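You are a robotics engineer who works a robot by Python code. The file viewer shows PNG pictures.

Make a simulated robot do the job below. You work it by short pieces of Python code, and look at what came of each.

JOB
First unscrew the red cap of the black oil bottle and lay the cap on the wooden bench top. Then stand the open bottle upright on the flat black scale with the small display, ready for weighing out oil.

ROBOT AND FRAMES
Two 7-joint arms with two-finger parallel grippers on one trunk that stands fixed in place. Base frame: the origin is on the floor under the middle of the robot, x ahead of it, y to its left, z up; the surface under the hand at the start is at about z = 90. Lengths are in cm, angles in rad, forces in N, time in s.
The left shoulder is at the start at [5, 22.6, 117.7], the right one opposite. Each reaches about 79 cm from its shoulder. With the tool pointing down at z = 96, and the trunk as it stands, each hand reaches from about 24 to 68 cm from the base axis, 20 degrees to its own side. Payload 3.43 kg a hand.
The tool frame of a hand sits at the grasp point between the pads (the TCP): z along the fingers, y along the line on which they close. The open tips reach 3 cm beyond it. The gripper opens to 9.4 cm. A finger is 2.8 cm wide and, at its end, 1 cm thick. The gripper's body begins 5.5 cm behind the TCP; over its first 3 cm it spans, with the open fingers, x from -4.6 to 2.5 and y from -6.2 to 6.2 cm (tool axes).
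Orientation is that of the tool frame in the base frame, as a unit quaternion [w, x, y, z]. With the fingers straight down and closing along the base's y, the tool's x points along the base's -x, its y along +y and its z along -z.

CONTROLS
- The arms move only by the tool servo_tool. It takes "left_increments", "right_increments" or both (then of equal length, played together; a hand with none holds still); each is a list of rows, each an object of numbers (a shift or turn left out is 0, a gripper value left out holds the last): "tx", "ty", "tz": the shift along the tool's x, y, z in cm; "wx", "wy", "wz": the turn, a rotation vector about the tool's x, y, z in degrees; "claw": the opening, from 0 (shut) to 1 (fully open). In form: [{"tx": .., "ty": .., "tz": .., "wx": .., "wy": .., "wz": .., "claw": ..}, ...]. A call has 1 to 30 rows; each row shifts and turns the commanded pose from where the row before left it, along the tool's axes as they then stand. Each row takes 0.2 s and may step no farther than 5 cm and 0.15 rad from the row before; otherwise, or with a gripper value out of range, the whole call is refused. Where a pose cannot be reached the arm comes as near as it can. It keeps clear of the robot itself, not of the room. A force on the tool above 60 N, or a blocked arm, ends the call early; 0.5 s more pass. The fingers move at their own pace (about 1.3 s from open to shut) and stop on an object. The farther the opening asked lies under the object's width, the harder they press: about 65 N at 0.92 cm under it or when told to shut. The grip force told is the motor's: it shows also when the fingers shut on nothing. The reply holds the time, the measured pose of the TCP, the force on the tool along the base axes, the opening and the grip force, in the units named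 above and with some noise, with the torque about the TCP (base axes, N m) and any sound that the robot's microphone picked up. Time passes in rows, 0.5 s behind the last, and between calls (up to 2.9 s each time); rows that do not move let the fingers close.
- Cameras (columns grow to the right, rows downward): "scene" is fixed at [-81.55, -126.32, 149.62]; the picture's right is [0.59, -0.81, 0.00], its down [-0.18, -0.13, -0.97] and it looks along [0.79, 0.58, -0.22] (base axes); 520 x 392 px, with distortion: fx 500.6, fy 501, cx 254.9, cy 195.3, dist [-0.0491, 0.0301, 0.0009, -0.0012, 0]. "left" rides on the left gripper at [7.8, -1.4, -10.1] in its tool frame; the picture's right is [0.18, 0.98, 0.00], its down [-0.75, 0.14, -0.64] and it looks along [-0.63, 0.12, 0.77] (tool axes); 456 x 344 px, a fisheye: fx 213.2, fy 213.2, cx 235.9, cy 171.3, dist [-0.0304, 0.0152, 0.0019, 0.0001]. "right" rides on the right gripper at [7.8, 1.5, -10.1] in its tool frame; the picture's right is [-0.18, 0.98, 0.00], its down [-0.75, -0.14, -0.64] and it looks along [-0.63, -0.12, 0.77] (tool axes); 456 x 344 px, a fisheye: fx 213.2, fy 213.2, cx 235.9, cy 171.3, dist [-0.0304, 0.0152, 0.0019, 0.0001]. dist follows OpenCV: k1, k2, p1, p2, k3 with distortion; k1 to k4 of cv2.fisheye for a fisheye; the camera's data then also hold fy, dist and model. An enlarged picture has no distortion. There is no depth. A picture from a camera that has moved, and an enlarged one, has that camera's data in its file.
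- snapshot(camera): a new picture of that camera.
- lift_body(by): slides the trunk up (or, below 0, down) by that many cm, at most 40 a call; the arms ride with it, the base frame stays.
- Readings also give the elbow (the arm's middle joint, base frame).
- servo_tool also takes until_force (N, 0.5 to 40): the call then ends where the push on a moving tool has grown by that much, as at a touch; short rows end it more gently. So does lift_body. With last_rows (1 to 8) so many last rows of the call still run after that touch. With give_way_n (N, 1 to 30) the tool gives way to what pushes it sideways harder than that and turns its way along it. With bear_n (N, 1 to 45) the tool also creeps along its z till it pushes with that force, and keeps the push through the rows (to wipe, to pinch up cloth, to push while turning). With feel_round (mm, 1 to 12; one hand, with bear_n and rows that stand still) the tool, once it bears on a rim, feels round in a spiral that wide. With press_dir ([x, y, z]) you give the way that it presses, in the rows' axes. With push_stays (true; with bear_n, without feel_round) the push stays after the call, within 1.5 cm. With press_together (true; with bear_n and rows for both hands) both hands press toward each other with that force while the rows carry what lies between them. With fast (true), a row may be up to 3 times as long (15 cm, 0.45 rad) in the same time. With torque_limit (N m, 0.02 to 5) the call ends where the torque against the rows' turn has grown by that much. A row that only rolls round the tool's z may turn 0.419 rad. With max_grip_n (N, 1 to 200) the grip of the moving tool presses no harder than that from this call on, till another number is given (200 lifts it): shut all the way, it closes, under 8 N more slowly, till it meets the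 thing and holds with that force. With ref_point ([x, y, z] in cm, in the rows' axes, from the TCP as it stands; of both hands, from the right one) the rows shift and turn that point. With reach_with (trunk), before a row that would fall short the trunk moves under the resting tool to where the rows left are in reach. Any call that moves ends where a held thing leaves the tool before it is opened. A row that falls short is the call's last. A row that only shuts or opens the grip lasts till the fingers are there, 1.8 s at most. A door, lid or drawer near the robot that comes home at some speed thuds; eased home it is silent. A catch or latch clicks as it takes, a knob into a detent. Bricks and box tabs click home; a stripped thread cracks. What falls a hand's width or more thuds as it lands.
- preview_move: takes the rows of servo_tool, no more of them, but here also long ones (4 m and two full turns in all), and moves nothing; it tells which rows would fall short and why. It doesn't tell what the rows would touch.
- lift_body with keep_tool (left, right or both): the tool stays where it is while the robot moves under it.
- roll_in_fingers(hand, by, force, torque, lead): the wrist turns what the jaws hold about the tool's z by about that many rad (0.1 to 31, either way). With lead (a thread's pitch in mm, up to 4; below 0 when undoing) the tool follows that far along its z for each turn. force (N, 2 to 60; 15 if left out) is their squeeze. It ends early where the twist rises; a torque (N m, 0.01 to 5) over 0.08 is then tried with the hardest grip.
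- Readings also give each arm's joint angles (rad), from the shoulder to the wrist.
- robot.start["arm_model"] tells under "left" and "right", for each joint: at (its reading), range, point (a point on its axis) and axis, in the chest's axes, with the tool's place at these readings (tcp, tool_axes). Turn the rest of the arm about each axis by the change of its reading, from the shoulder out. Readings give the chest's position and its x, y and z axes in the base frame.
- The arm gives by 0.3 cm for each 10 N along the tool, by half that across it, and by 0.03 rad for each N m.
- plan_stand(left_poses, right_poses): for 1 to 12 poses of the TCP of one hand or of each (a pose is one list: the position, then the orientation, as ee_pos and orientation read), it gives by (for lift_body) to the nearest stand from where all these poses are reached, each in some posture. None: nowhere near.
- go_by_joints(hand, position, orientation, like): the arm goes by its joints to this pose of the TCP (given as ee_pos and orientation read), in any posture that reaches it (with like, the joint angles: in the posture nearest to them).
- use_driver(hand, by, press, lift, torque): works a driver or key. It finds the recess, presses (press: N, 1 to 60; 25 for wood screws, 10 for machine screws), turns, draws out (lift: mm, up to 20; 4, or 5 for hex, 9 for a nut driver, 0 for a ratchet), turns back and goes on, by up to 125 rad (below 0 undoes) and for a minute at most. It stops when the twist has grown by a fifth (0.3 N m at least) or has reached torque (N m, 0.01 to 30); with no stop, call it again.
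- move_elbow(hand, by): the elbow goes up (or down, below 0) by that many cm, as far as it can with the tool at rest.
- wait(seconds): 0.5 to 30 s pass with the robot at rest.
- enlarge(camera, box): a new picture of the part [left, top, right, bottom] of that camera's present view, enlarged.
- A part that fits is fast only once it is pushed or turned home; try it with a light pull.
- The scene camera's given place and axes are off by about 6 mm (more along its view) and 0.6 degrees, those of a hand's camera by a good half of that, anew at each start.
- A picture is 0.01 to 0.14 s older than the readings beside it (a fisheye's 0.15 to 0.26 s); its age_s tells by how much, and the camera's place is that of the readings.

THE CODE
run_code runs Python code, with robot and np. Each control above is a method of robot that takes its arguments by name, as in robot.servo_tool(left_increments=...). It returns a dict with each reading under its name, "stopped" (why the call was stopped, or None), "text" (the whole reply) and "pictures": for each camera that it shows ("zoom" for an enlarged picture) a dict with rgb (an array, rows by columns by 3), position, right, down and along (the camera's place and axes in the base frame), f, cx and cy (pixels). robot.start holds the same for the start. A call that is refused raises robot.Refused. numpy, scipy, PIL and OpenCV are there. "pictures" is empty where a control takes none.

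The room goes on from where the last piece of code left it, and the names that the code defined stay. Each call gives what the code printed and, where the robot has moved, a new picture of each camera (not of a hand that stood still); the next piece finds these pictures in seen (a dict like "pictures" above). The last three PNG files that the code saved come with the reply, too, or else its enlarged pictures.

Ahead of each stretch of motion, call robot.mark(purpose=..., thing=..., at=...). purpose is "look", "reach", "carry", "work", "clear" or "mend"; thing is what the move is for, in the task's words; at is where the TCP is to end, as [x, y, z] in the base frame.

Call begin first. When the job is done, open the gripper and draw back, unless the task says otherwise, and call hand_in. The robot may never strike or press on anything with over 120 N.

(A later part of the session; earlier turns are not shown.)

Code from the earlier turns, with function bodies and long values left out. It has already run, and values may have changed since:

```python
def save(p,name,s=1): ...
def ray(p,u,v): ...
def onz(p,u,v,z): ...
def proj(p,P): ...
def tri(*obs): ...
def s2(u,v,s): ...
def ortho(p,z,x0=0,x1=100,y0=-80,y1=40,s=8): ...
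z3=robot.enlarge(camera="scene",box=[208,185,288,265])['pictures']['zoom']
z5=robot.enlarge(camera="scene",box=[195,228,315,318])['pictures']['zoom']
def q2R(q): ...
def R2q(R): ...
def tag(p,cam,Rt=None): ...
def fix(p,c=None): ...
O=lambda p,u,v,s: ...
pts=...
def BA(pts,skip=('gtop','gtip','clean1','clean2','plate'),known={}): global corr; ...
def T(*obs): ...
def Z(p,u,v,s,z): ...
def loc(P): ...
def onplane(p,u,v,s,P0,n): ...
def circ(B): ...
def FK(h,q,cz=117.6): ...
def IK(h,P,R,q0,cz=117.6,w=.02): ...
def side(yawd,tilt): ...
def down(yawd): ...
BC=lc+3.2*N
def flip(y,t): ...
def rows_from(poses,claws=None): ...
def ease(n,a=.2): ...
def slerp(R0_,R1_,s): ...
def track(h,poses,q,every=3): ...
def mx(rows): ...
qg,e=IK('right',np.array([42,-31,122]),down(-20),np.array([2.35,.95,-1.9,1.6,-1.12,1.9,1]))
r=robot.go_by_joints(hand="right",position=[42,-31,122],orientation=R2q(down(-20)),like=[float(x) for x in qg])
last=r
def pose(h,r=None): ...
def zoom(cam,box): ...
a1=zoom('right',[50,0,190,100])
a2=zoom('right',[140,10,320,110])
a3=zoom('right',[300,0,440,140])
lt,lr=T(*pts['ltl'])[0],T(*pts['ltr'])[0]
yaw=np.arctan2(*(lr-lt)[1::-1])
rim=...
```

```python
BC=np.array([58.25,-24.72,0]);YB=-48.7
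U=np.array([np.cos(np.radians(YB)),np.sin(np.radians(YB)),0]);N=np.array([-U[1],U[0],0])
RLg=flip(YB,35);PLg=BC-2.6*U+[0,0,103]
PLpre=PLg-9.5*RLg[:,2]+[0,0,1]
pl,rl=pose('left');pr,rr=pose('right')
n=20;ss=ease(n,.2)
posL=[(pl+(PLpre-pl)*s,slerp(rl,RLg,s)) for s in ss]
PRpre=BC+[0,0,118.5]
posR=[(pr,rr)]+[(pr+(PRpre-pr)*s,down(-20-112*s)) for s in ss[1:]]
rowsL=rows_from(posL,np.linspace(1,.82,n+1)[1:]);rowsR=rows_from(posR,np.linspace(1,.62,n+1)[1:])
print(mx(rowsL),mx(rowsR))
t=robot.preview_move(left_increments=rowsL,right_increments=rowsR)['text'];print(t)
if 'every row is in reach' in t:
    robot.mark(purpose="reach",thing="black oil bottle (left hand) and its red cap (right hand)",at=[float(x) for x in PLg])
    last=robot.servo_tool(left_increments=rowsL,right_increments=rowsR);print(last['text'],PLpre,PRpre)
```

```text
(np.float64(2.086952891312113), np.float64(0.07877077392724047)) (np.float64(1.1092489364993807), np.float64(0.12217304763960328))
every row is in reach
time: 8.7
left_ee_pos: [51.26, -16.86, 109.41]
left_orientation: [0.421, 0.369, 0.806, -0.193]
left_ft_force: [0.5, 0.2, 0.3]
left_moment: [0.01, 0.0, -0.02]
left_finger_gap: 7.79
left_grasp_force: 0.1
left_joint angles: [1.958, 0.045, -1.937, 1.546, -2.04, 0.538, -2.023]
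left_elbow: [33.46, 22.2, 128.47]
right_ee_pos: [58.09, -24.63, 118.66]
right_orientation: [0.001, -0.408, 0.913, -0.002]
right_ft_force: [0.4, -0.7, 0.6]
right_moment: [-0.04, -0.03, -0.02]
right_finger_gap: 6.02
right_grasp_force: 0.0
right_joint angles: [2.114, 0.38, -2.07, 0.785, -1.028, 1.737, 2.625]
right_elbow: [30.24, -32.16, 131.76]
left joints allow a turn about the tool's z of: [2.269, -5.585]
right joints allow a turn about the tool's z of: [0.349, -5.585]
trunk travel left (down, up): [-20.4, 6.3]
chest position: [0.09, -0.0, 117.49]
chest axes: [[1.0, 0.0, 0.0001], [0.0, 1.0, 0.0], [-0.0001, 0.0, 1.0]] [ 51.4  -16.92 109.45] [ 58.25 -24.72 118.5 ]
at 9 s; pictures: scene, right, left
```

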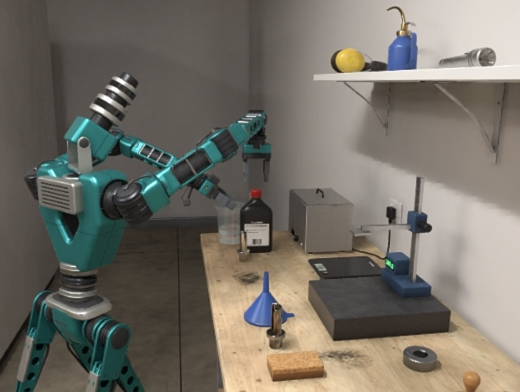

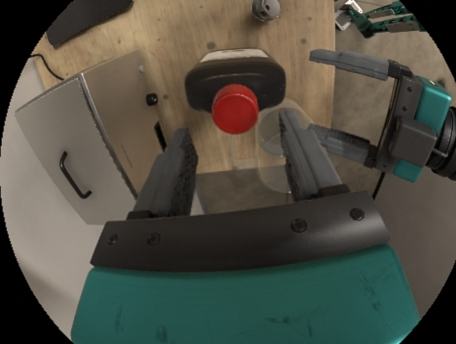

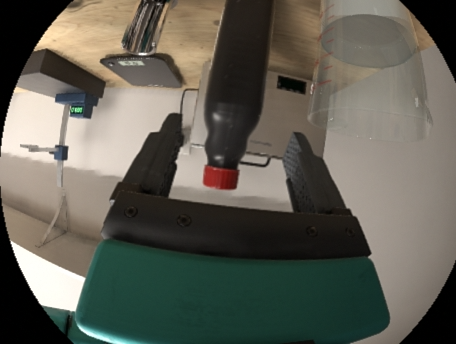

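```python
b1=zoom('right',[170,30,330,160]);b2=zoom('left',[150,60,340,210]);b3=zoom('scene',[185,135,295,245])
save(b1,'b1.png',2);save(b2,'b2.png',2);save(b3,'b3.png',2.5)
```

```text
at 9 s; pictures: b1.png, b2.png, b3.png
```

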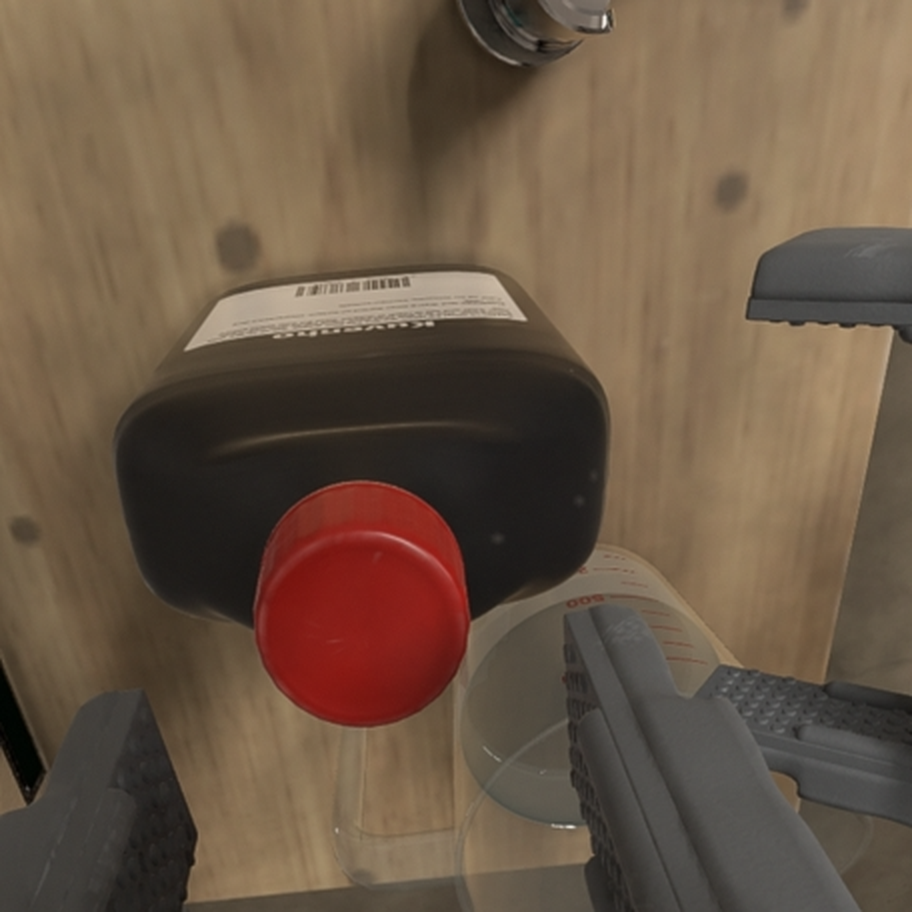

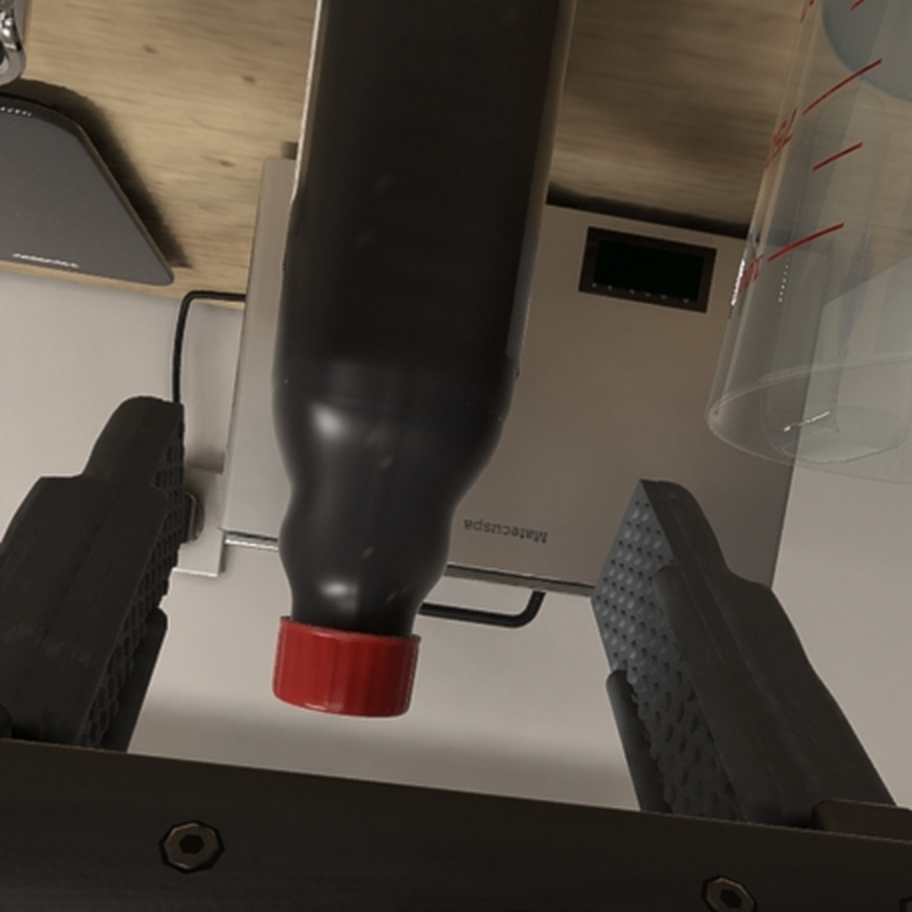

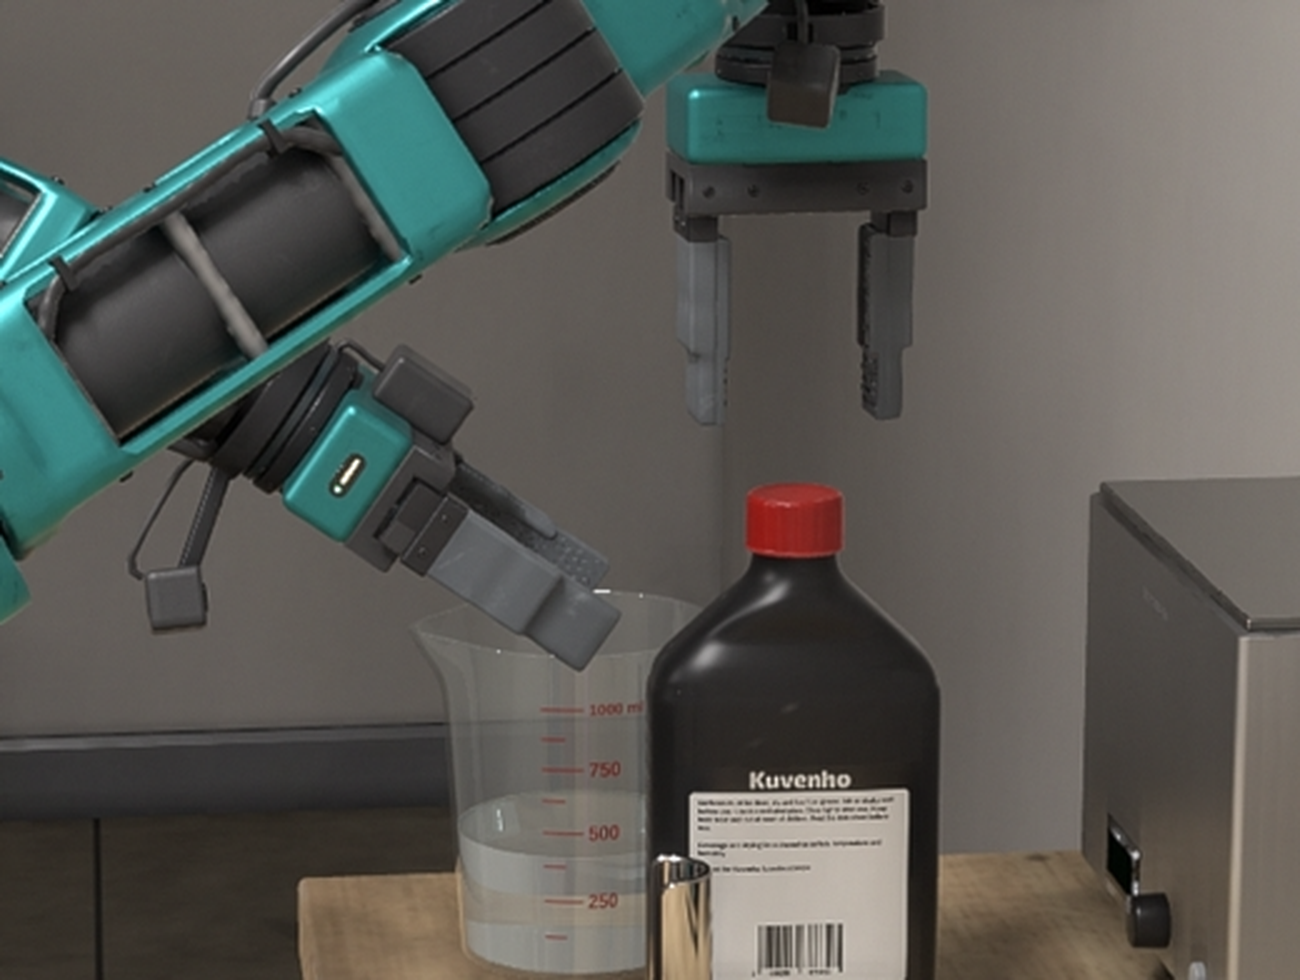

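```python
def lb(P): return np.array([(P-BC)@U,(P-BC)@N,P[2]])
for n,o in {'b5':O(b1,238,246,2),'b11':O(b1,731,191,2),'ltl':O(b1,529,321,2),'ltr':O(b1,184,350,2)}.items(): pts[n].append(o)
pts['captop']=[O(b1,362,624,2),O(b2,342,706,2),O(z3,751,66,2.5),O(a1,634,548,2.5)]
pts['m1000']=[O(b2,843,226,2),O(z3,401,362,2.5)]
ZB=BA(pts)
for n in ('captop','ltl','ltr','m1000','d1','logo'): P,e=T(*pts[n]);print(n,P,lb(P),e)
print('raw',tri(*pts['captop'][:2]))
zc=T(*pts['captop'])[0][2]
rim=[(256,622),(275,680),(315,714),(362,726),(420,708),(458,665),(469,618),(445,563),(400,534),(355,529),(300,548),(268,585)]
c,e=circ(np.array([Z(b1,*uv,2,zc-.1) for uv in rim]));print(c,e,lb(np.r_[c[:2],zc]))
for n,uv,u in [('bodyL',(273,385),-4.5),('bodyR',(517,385),-4.5),('capL',(276,660),0),('capR',(416,675),0),('capbot',(350,628),0),('rim',(706,416),-8.8)]:
    print(n,lb(onplane(b2,*uv,2,BC+u*U,U)))
pl,rl=pose('left');pr,rr=pose('right')
for uv in [(183,404),(640,480)]:
    P=onplane(b2,*uv,2,pl+2.8*rl[:,2],rl[:,2]);print('Ltip',rl.T@(P-pl),lb(P))
for uv in [(143,689),(565,615),(196,835)]:
    P=onplane(b1,*uv,2,pr+2.8*rr[:,2],rr[:,2]);print('Rtip',rr.T@(P-pr),lb(P))
print('Rtips scene',lb(onplane(b3,712,423,2.5,BC-1.3*N,N)),lb(onplane(b3,875,418,2.5,BC-1.3*N,N)),'cap',lb(onplane(b3,795,492,2.5,BC,N)),lb(onplane(b3,795,558,2.5,BC-1.9*N,N)))
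print(lb(pl),lb(pr))
```

```text
cost 34.924121885680194 bench 90.34721393610941
[[-0.3   0.44  0.12]
 [-0.37 -0.36  0.34]
 [-0.24 -0.03 -0.1 ]] [[-0.22 -0.43 -0.29]
 [-0.06 -0.18 -0.07]
 [-0.32  0.05  0.67]]
captop [ 58.17 -25.07 112.8 ] [  0.21  -0.29 112.8 ] [0.1, 0.01, 0.04, 0.14]
ltl [ 53.32 -23.49 101.32] [ -4.18  -2.89 101.32] [0.02, 0.05, 0.02, 0.06]
ltr [ 59.11 -30.06 101.32] [  4.58  -2.88 101.32] [0.02, 0.05, 0.05]
m1000 [ 56.49 -13.35 102.42] [ -9.71   6.18 102.42] [0.01, 0.01]
d1 [ 54.95 -50.98  92.24] [ 17.55 -19.81  92.24] [0.11, 0.02, 0.04, 0.09]
logo [ 65.96 -66.34  92.23] [ 36.36 -21.68  92.23] [0.08, 0.08]
raw (array([ 57.92, -24.87, 112.42]), [0.18, 0.18])
[ 58.23 -24.97   1.87] 0.03361055254000722 [  0.18  -0.18 112.8 ]
bodyL [ -4.5   -2.89 105.33]
bodyR [ -4.5    2.33 104.48]
capL [ -0.    -2.26 111.71]
capR [ -0.     1.61 111.64]
capbot [ -0.    -0.38 110.58]
rim [ -8.8    4.83 105.5 ]
Ltip [ 1.33 -3.82  2.8 ] [ -9.01  -3.89 106.72]
Ltip [1.27 3.89 2.8 ] [ -8.91   3.81 106.76]
Rtip [ 1.34 -3.42  2.8 ] [  3.4   -0.98 115.88]
Rtip [1.35 2.82 2.8 ] [ -2.8   -1.74 115.85]
Rtip [-1.42 -3.45  2.8 ] [  3.09   1.76 115.88]
Rtips scene [ -3.22  -1.3  115.87] [  3.21  -1.3  116.01] cap [  0.2   -0.   112.79] [  0.03  -1.9  110.54]
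[-10.52  -0.06 109.41] [ -0.17  -0.06 118.66]
at 9 s; pictures: none, as the robot has not moved
```

```python
cmd={'left':posL[-1],'right':posR[-1]}
def line(a,b,n,acc=.25):
    return [(a[0]+(b[0]-a[0])*s,slerp(a[1],b[1],s)) for s in ease(n,acc)]
def brief(r):
    print('t',r['time'],'stopped',r['stopped'])
    for h in('left','right'):
        print(h,r[h+'_ee_pos'],lb(np.array(r[h+'_ee_pos'])),'F',r[h+'_ft_force'],'M',r[h+'_moment'],'gap',r[h+'_finger_gap'],r[h+'_grasp_force'],r[h+'_joint angles'])
    ks=('time','left_','right_','trunk','chest')
    print('\n'.join(l for l in r['text'].split('\n') if not l.startswith(ks)))
PLg=BC-2.5*U-.2*N+[0,0,102.8];PRg=BC+.05*U-.08*N+[0,0,113.4]
posL=line(cmd['left'],(PLg,RLg),10);posR=line(cmd['right'],(PRg,cmd['right'][1]),10)
last=robot.servo_tool(left_increments=rows_from(posL,.82)+[{'claw':0}],right_increments=rows_from(posR,.62)+[{}],max_grip_n=50)
cmd={'left':posL[-1],'right':posR[-1]}
brief(last)
c1=zoom('right',[150,70,330,220]);c3=zoom('scene',[195,160,295,260]);save(c1,'c1.png',2);save(c3,'c3.png',2.5)
```

```text
t 12.0 stopped None
left [56.33, -22.93, 102.58] [ -2.61  -0.26 102.58] F [2.0, -0.2, 0.2] M [0.0, -0.07, 0.0] gap 6.08 44.5 [1.752, -0.22, -2.007, 1.072, -1.894, 0.415, -2.264]
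right [58.36, -24.67, 113.69] [  0.04   0.12 113.69] F [-0.6, -0.5, -0.8] M [-0.01, 0.03, 0.0] gap 6.02 0.0 [2.059, 0.44, -2.082, 0.916, -1.056, 1.621, 2.676]
left joints allow a turn about the tool's z of: [0.873, -5.061]
right joints allow a turn about the tool's z of: [0.349, -5.76]
at 12 s; pictures: scene, right, left, c1.png, c3.png
```

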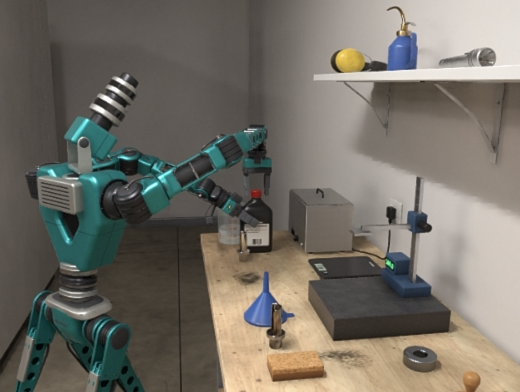

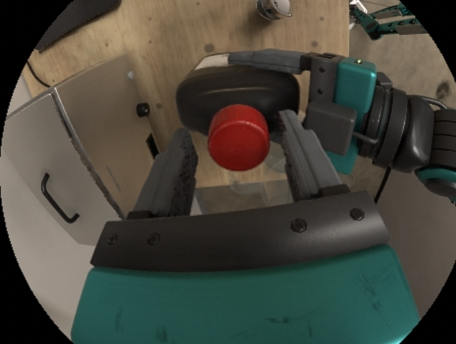

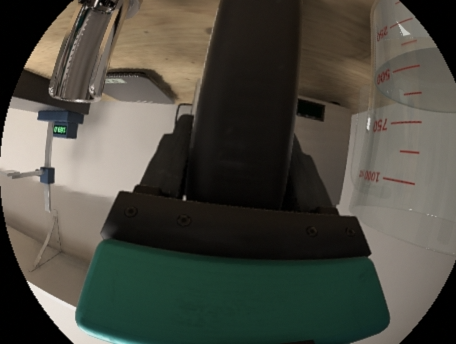

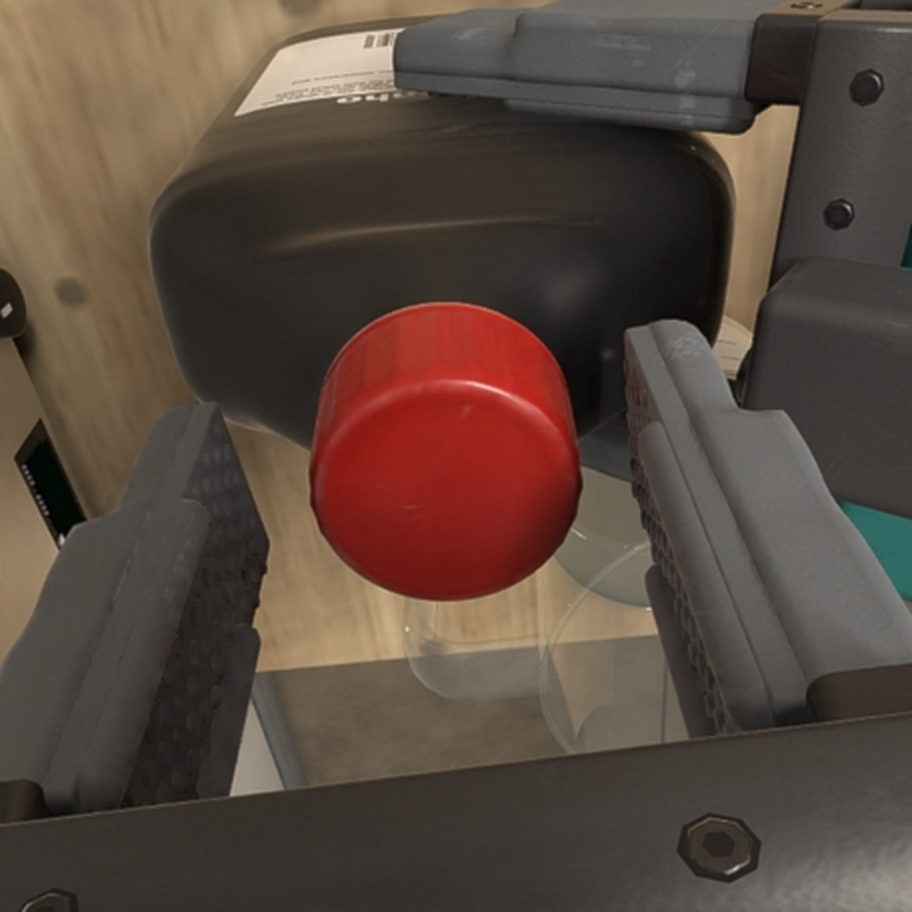

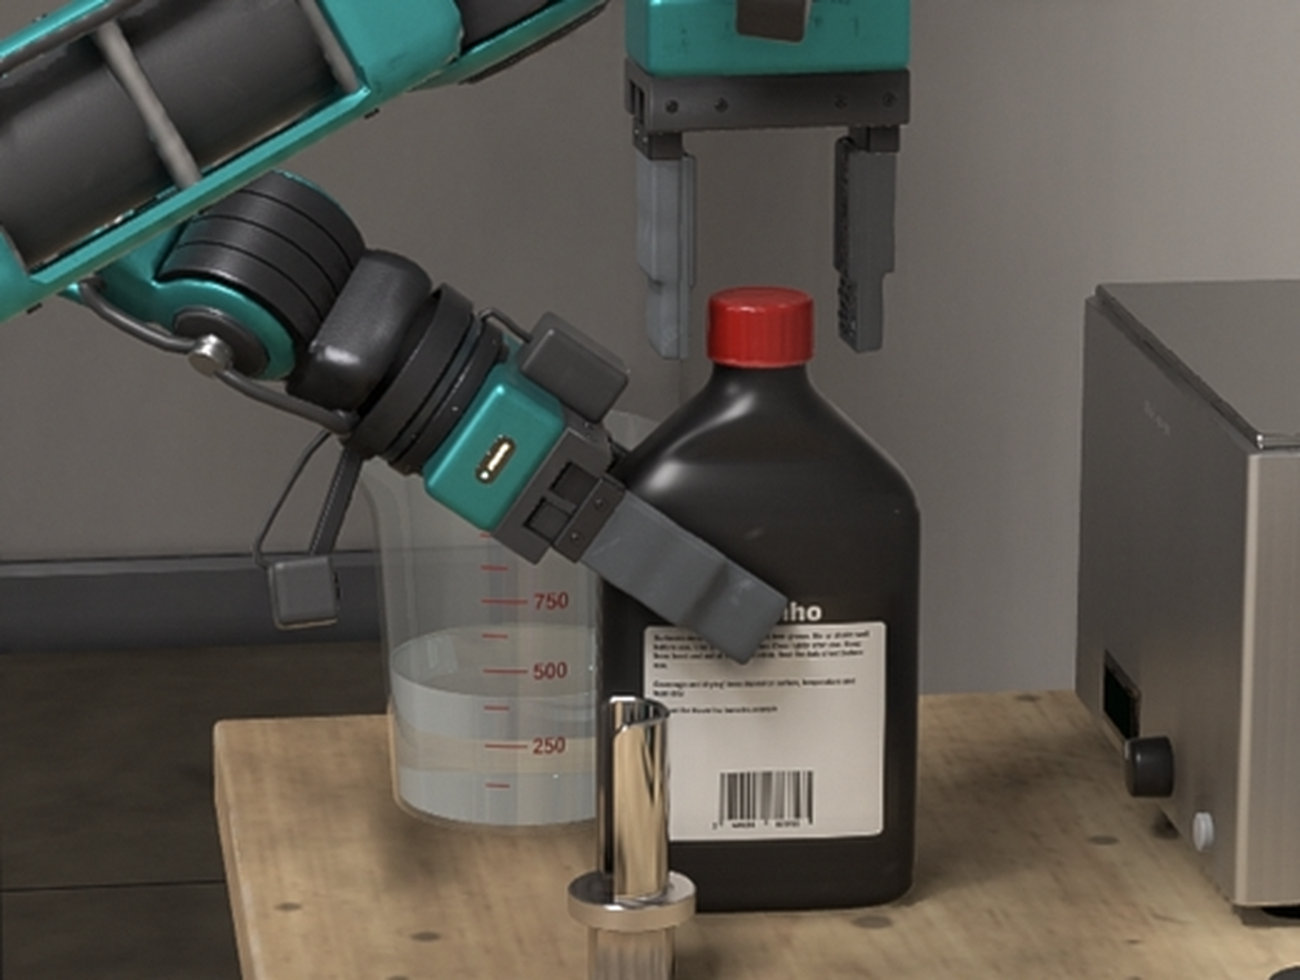

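```python
pr,rr=pose('right')
print(rr[:,2])
for uv in [(216,402),(626,331),(269,548)]:
    P=onplane(c1,*uv,2,pr+2.8*rr[:,2],rr[:,2]);print('Rtip',rr.T@(P-pr))
rim=[(310,483),(328,543),(380,587),(445,601),(510,586),(560,545),(582,487)]
for dz in (.9,1.1,1.3):
    Q=np.array([rr.T@(onplane(c1,*uv,2,pr+dz*rr[:,2],rr[:,2])-pr) for uv in rim]);print(dz,circ(Q))
rim=[(325,378),(350,338),(395,310),(445,302),(495,311),(538,340),(565,382)]
for dz in (2.9,3.1,3.3):
    Q=np.array([rr.T@(onplane(c1,*uv,2,pr+dz*rr[:,2],rr[:,2])-pr) for uv in rim]);print(dz,circ(Q))
```

```text
[ 0. -0. -1.]
Rtip [ 1.39 -3.43  2.8 ]
Rtip [1.38 2.74 2.8 ]
Rtip [-1.42 -3.46  2.8 ]
0.9 (array([ 0.3 , -0.11,  1.88]), np.float64(0.01605949235980031))
1.1 (array([ 0.17, -0.13,  1.91]), np.float64(0.016360606711755876))
1.3 (array([ 0.04, -0.15,  1.95]), np.float64(0.01666172112658293))
2.9 (array([ 0.34, -0.11,  1.95]), np.float64(0.011496196897831101))
3.1 (array([ 0.22, -0.13,  1.98]), np.float64(0.01167771531291839))
3.3 (array([ 0.11, -0.15,  2.01]), np.float64(0.011859233548511483))
at 12 s; pictures: none, as the robot has not moved
```

```python
robot.mark(purpose="work",thing="unscrew the red cap",at=[58.1,-24.7,113.7])
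def roll(degs,lead=.3): return [{'wz':-float(d),'tz':-lead*d/360} for d in degs]
rows=[{'tx':.2,'ty':.2,'tz':.25,'claw':.52},{'claw':0}]+roll([4,6,8,8,8,8,8,8,8,8,8,8])
last=robot.servo_tool(right_increments=rows,max_grip_n=65,torque_limit=2.8)
brief(last)
c1=zoom('right',[150,70,330,220]);c3=zoom('scene',[195,160,295,260]);save(c1,'c1.png',2);save(c3,'c3.png',2.5)
```

```text
t 15.6 stopped None
left [56.51, -23.0, 102.75] [ -2.44  -0.17 102.75] F [0.3, -2.7, 0.9] M [-0.03, 0.03, -0.01] gap 6.08 44.5 [1.749, -0.22, -2.007, 1.068, -1.89, 0.414, -2.269]
right [57.96, -24.72, 113.3] [ -0.19  -0.22 113.3 ] F [0.5, -0.2, 0.2] M [0.0, -0.02, -0.03] gap 3.8 65.3 [2.002, 0.482, -1.932, 0.951, -1.176, 1.67, 1.152]
right joints allow a turn about the tool's z of: [1.92, -4.189]
at 16 s; pictures: scene, right, c1.png, c3.png
```

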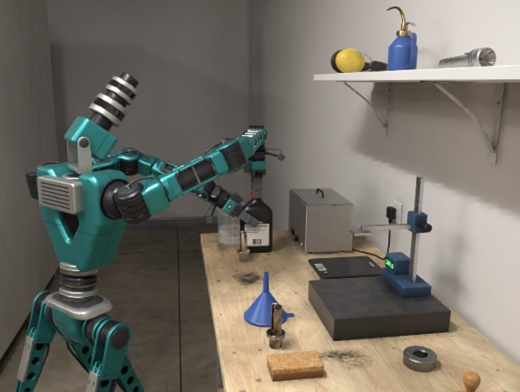

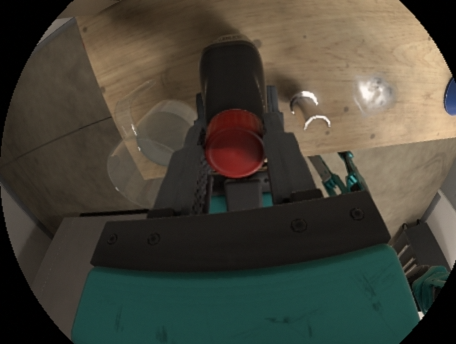

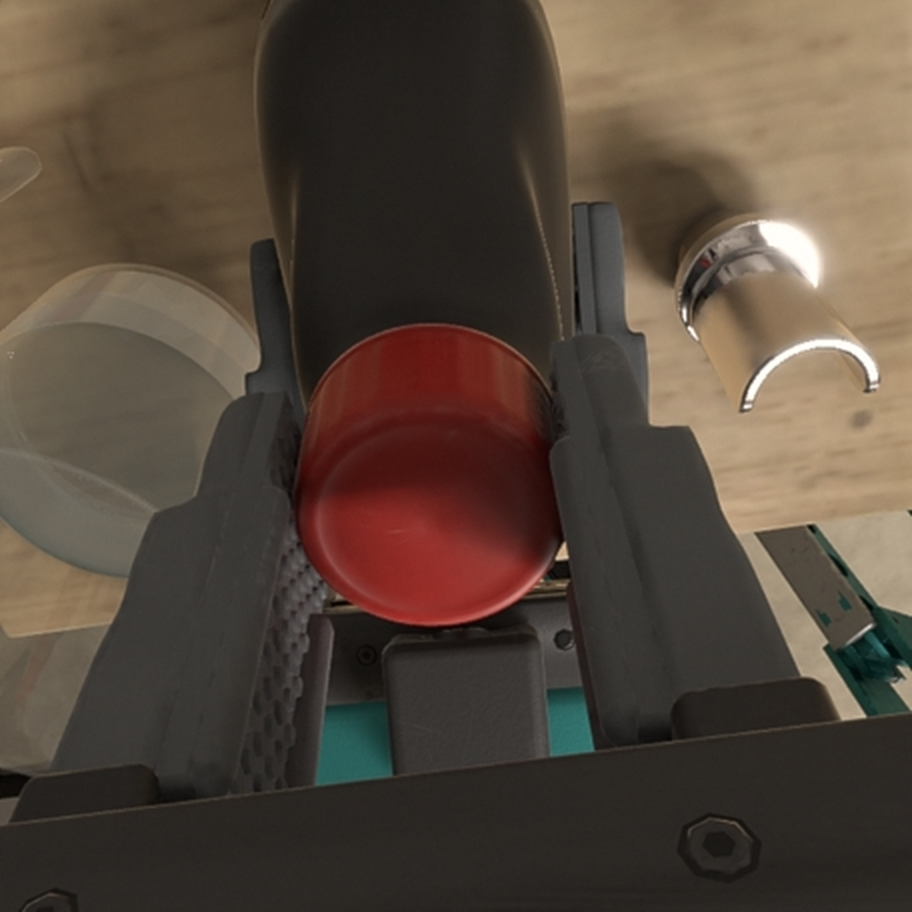

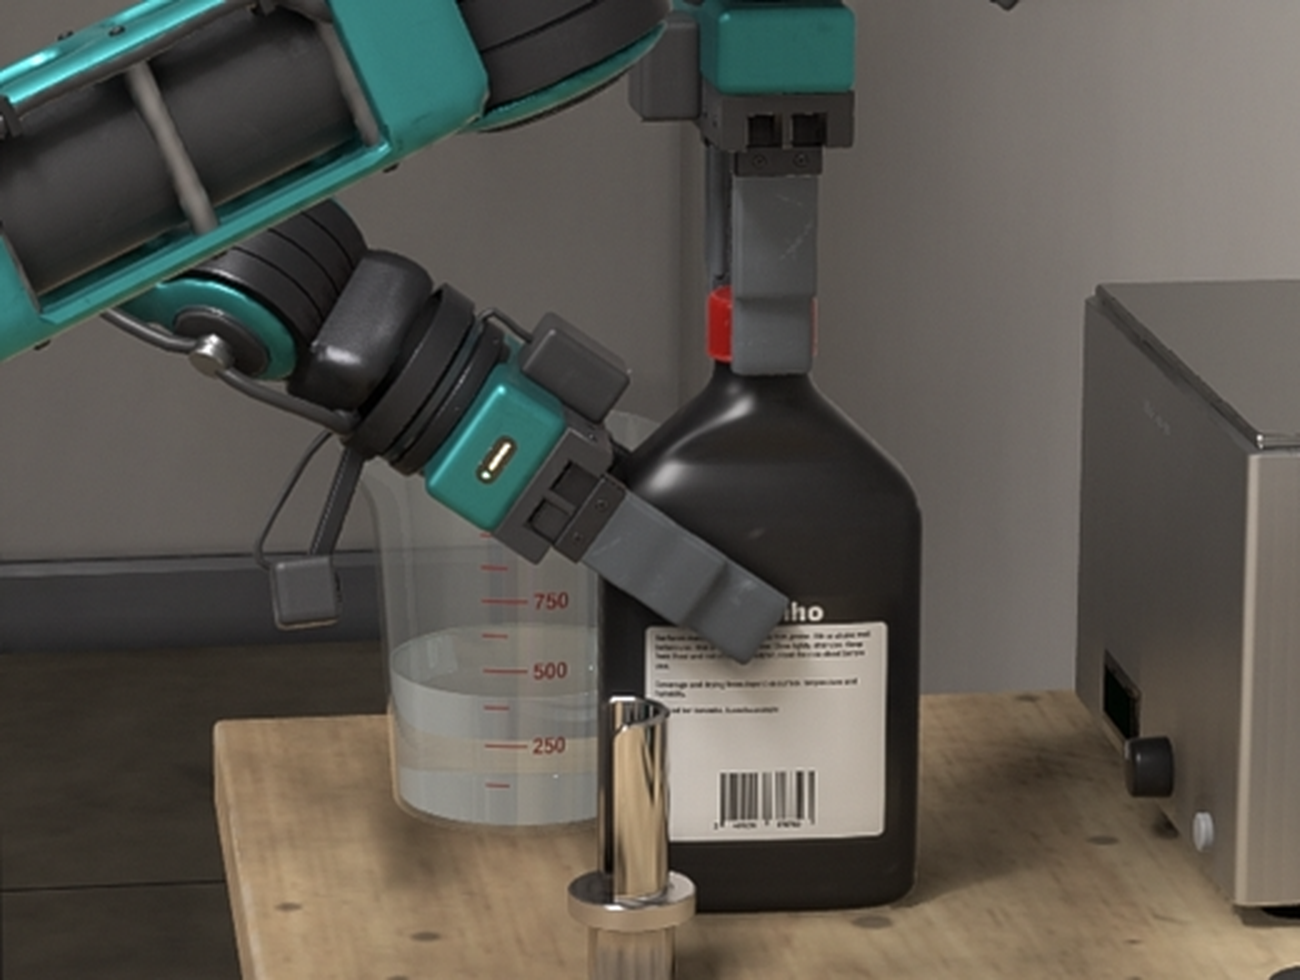

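```python
try:
    last=robot.servo_tool(right_increments=roll([10]+[19]*11+[11],.42),torque_limit=1.5)
except robot.Refused as e:
    print('refused',e)
    last=robot.servo_tool(right_increments=roll([8.5]*27,.42),torque_limit=1.5)
brief(last)
c1=zoom('right',[150,70,330,220]);c3=zoom('scene',[225,165,285,225]);save(c1,'c1.png',2);save(c3,'c3.png',2)
```

```text
t 18.5 stopped None
left [56.46, -22.98, 102.75] [ -2.49  -0.2  102.75] F [-2.0, 1.2, 0.5] M [0.01, -0.09, -0.04] gap 6.08 44.9 [1.751, -0.22, -2.009, 1.075, -1.904, 0.414, -2.257]
right [57.99, -24.77, 113.61] [ -0.13  -0.23 113.61] F [3.8, -1.1, 0.7] M [-0.01, -0.07, 0.0] gap 3.8 65.5 [1.895, 0.51, -1.674, 0.958, -1.375, 1.768, -2.829]
right joints allow a turn about the tool's z of: [5.934, -0.175]
at 18 s; pictures: scene, right, c1.png, c3.png
```

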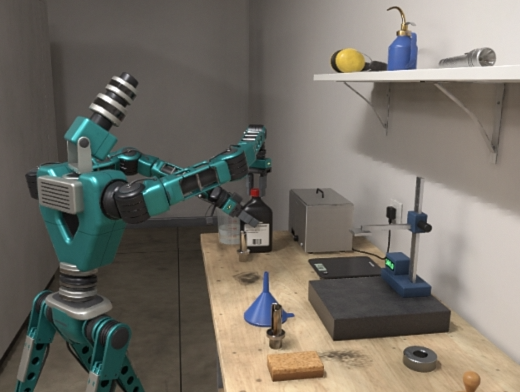

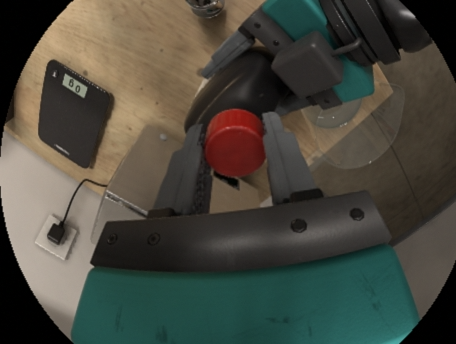

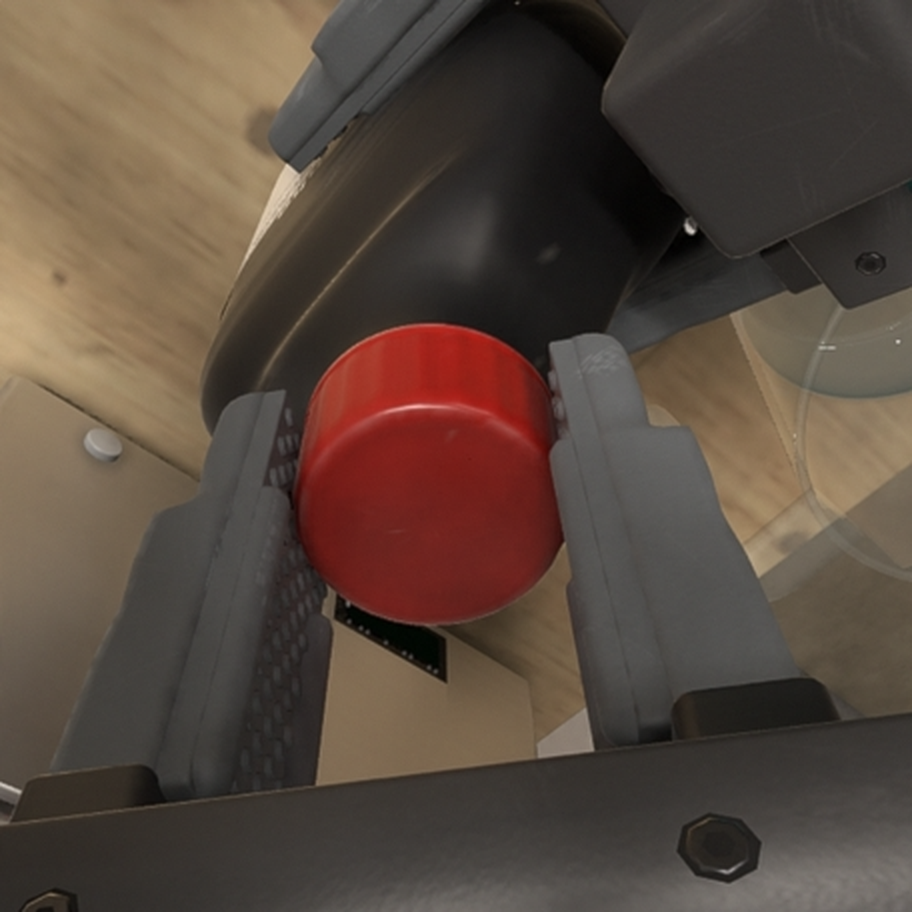

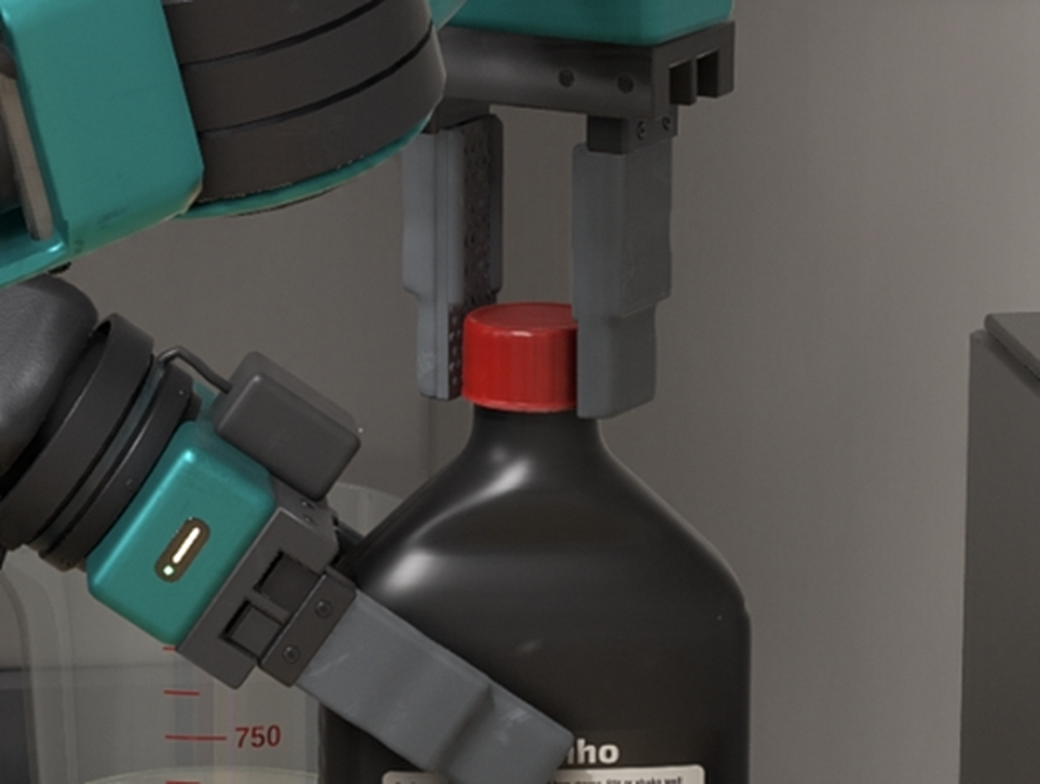

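```python
last=robot.servo_tool(right_increments=[{'tz':-.1}]*5+[{'tz':-.2}]*2+[{'tz':-.4}]*5,until_force=5)
brief(last)
c3=zoom('scene',[225,165,285,225]);save(c3,'c3.png',2)
```

```text
t 21.4 stopped None
left [56.5, -22.95, 102.74] [ -2.48  -0.15 102.74] F [0.3, 0.7, 0.5] M [-0.01, 0.01, -0.03] gap 6.08 44.7 [1.751, -0.22, -2.007, 1.072, -1.894, 0.414, -2.267]
right [57.86, -24.7, 116.62] [ -0.27  -0.28 116.62] F [0.5, -0.6, -0.1] M [-0.01, -0.02, 0.03] gap 3.8 64.8 [1.936, 0.469, -1.662, 0.881, -1.368, 1.827, -2.859]
right joints allow a turn about the tool's z of: [5.934, 0.0]
at 21 s; pictures: scene, right, c3.png
```

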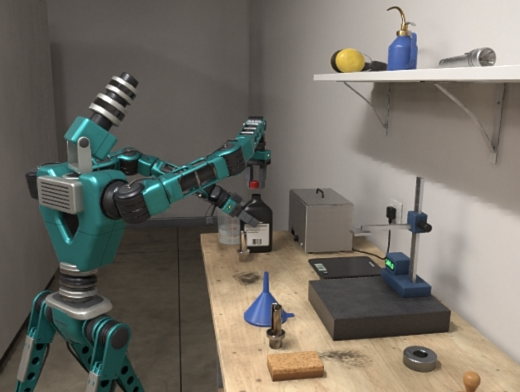

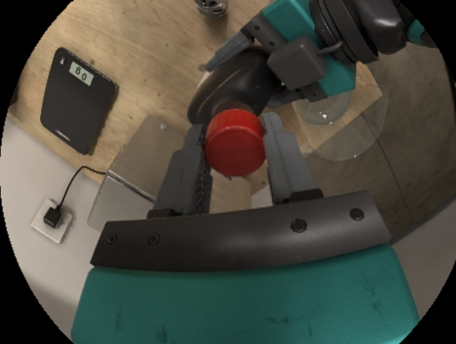

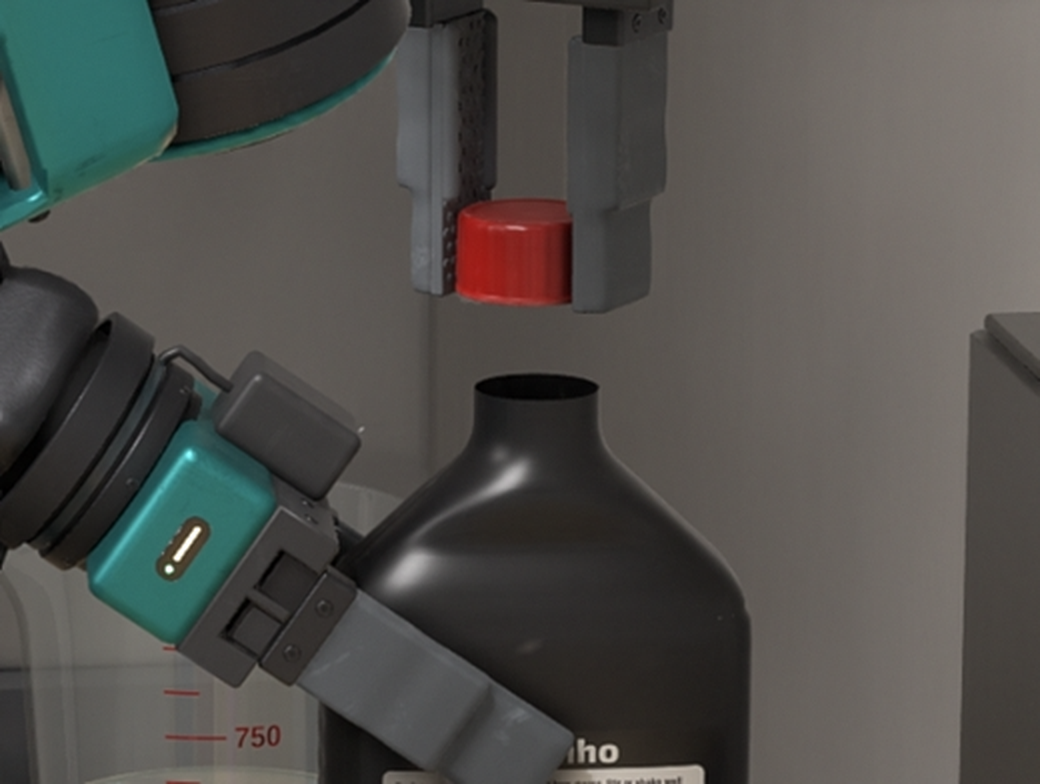

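```python
def bez(P,ss):
    P=np.array(P,float);t=np.linspace(0,1,400)
    from math import comb
    n=len(P)-1;C=sum(comb(n,i)*((1-t)**(n-i)*t**i)[:,None]*P[i] for i in range(n+1))
    L=np.r_[0,np.cumsum(np.linalg.norm(np.diff(C,axis=0),axis=1))];L/=L[-1]
    return np.stack([np.interp(ss,L,C[:,k]) for k in range(3)],1)
pr,rr=pose('right')
ss=ease(17,.3);Rc=down(140)
PP=bez([pr,[48,-37,117.5],[41,-46,110],[41,-46,94.8]],ss)
posR=[(p,slerp(rr,Rc,s)) for p,s in zip(PP,ss)]
rows=rows_from(posR);print(mx(rows))
t=robot.preview_move(right_increments=rows+[{'tz':2.5}])['text'];print(t)
if 'every row is in reach' in t:
    robot.mark(purpose="carry",thing="red cap to the wooden bench top",at=[41,-46,93.2])
    last=robot.servo_tool(right_increments=rows);brief(last)
    if not last['stopped']:
        last=robot.servo_tool(right_increments=[{'tz':.3}]*2+[{'tz':.15}]*14,until_force=3);brief(last)
    c3=zoom('scene',[240,235,310,305]);save(c3,'c3.png',2)
```

```text
(np.float64(3.344221823873717), np.float64(0.07042562933717232))
every row is in reach
t 25.2 stopped None
left [56.5, -22.95, 102.74] [ -2.48  -0.15 102.74] F [-0.1, -0.2, 0.1] M [-0.02, -0.01, -0.05] gap 6.08 44.5 [1.754, -0.22, -2.009, 1.072, -1.887, 0.414, -2.271]
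right [41.05, -46.09, 94.72] [  4.7  -27.03  94.72] F [0.0, -0.3, 0.5] M [-0.01, 0.03, -0.03] gap 3.8 65.0 [1.784, 1.381, -1.939, 1.665, -1.546, 1.41, -2.166]
right joints allow a turn about the tool's z of: [5.061, -0.698]
t 28.0 stopped stopped in row 11 (right hand): the force on the tool changed by as much as was asked; the commanded pose now lies on the row's line, as far along as the tool got
left [56.5, -22.95, 102.74] [ -2.48  -0.15 102.74] F [0.1, 0.2, -0.5] M [-0.01, 0.01, -0.02] gap 6.08 44.7 [1.754, -0.22, -2.009, 1.072, -1.887, 0.414, -2.269]
right [41.18, -46.2, 92.99] [  4.87 -27.    92.99] F [-0.1, 0.1, 1.1] M [0.03, 0.03, -0.01] gap 3.8 65.0 [1.742, 1.367, -1.95, 1.646, -1.553, 1.36, -2.171]
right joints allow a turn about the tool's z of: [5.061, -0.698]
stopped in row 11 (right hand): the force on the tool changed by as much as was asked; the commanded pose now lies on the row's line, as far along as the tool got
at 28 s; pictures: scene, right, c3.png
```

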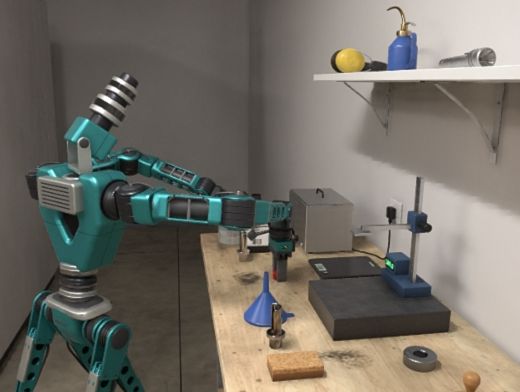

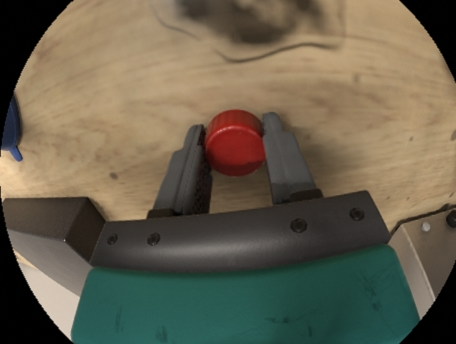

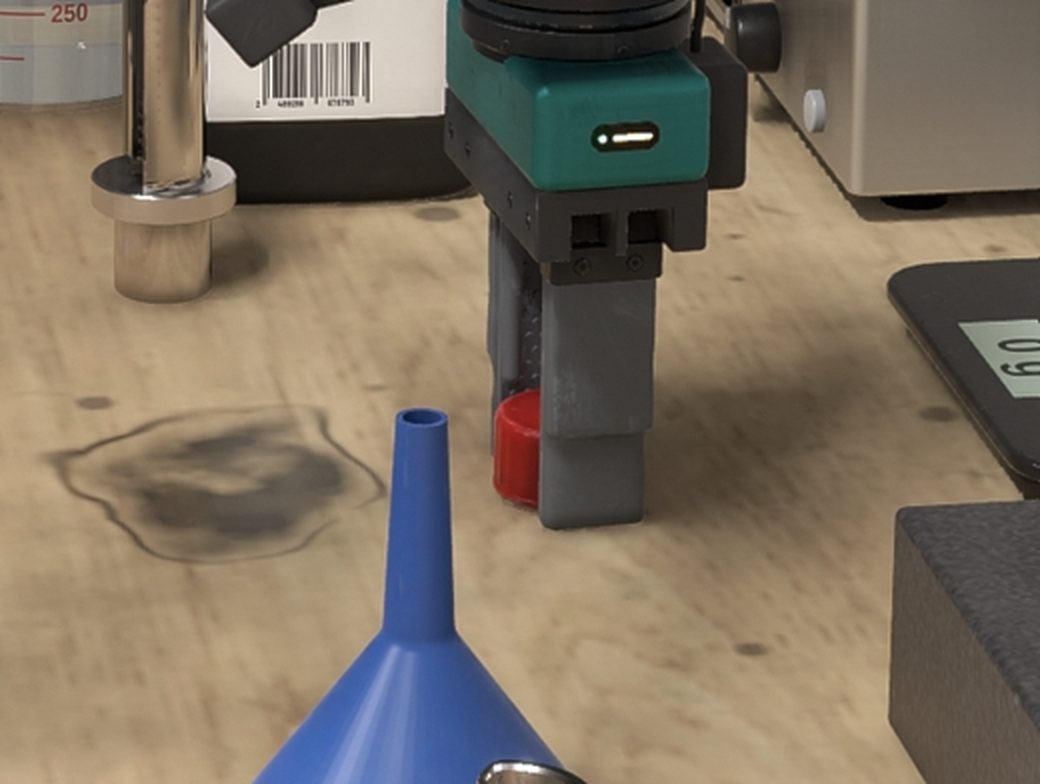

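```python
pl,rl=pose('left');pr,rr=pose('right')
n=15;ss=ease(n,.35)
RLh=flip(-25,65);PLh=np.array([34,13,119.])
PPl=bez([pl,pl-12*rl[:,2]+[0,0,1],pl-24*rl[:,2],PLh],ss)
posL=[(p,slerp(rl,RLh,max(0,(s-.22)/.78))) for p,s in zip(PPl,ss)]
RRg=flip(YB,42);PRg=BC-2.1*U-.2*N+[0,0,102.8]
PRpre=PRg-9*RRg[:,2]+[0,0,.7]
Rm=slerp(rr,RRg,.25);Pm=np.array([42,-42.5,107.5])
PPr=bez([pr,pr+[0,0,9],Pm],ss)
posR=[(p,slerp(rr,Rm,max(0,(s-.25)/.75))) for p,s in zip(PPr,ss)]
rowsL=[{'claw':.82}]+rows_from(posL,.82);rowsR=[{'claw':.58}]+rows_from(posR,np.linspace(.58,.84,n+1)[1:])
s2_=ease(14,.3)
PP2=bez([Pm,[44,-30,115],PRpre-5*RRg[:,2],PRpre],s2_)
posR2=[(p,slerp(Rm,RRg,s)) for p,s in zip(PP2,s2_)]
print(mx(rowsL[1:]),mx(rowsR[1:]),mx(rows_from(posR2)))
for p in PP2: print(lb(p),end=' ')
print()
print(robot.preview_move(left_increments=rowsL,right_increments=rowsR)['text'])
RS=flip(-45.5,42);US=np.array([np.cos(np.radians(-45.5)),np.sin(np.radians(-45.5)),0])
SC=np.array([59.5,-59.6,0])
PS=SC+.8*US-2.0*US+[0,0,104.6]
full=posR[::3]+posR2[2::2]+[(PRg,RRg),(PRg+[0,0,5],RRg),(np.array([55.5,-40,108]),RRg),(PS+[0,0,3],RS),(PS,RS)]
print(robot.preview_move(right_increments=rows_from(full))['text'])
q=track('right',full,np.array(last['right_joint angles']),2)
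```

```text
(np.float64(4.74820242166889), np.float64(0.08762689366970566)) (np.float64(1.5596752429105103), np.float64(0.02903188824569736)) (np.float64(3.0108559709062206), np.float64(0.06500465268605794))
[  2.63 -23.94 107.5 ] [  2.44 -23.7  107.68] [  1.84 -22.97 108.2 ] [  0.86 -21.71 109.01] [ -0.52 -19.86 110.  ] [ -2.15 -17.53 110.98] [ -3.74 -15.09 111.74] [ -5.27 -12.55 112.26] [ -6.73  -9.93 112.54] [ -8.06  -7.23 112.55] [ -9.18  -4.46 112.21] [ -9.77  -2.13 111.51] [ -9.62  -0.66 110.54] [ -9.05  -0.23 109.77] [ -8.79  -0.2  109.52] 
every row is in reach
right hand would fall short: row 10, 11, 12, 13, 14, 15 (row 10: the arm would meet the other arm; short by 2.1 cm and 0.052 rad; another posture of the arm reaches the last pose; with reach_with the robot looks for a place from which the rows are in reach)
0 [ 1.74  1.37 -1.95  1.65 -1.55  1.36 -2.17] 0.0 [ 12.96 -51.94 118.22]
2 [ 1.84  1.39 -1.89  1.69 -1.55  1.5  -2.14] 0.0 [ 12.23 -52.1  118.94]
4 [ 1.98  1.37 -1.8   1.83 -1.62  1.66 -1.97] 0.0 [ 12.53 -51.92 120.42]
6 [ 2.01  1.33 -1.78  1.88 -1.64  1.69 -1.88] 0.0 [ 13.47 -51.59 121.15]
8 [ 2.05  1.06 -1.76  2.   -1.73  1.75 -1.49] 0.0 [ 19.89 -48.11 124.85]
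10 [ 2.    0.61 -1.79  1.89 -1.87  1.83 -1.15] 0.0 [ 28.75 -38.48 128.05]
12 [ 1.94  0.46 -1.87  1.77 -2.    1.8  -1.08] 0.0 [ 31.44 -34.32 127.06]
14 [ 1.9   0.54 -1.93  1.64 -2.09  1.66 -1.22] 0.0 [ 30.83 -36.46 125.76]
16 [ 1.92  1.12 -2.01  1.24 -2.12  1.02 -2.03] 0.0 [ 19.34 -49.06 121.94]
17 [ 1.87  1.12 -2.03  1.24 -2.15  0.97 -1.97] 0.0 [ 19.54 -49.08 121.09]
at 28 s; pictures: scene
```

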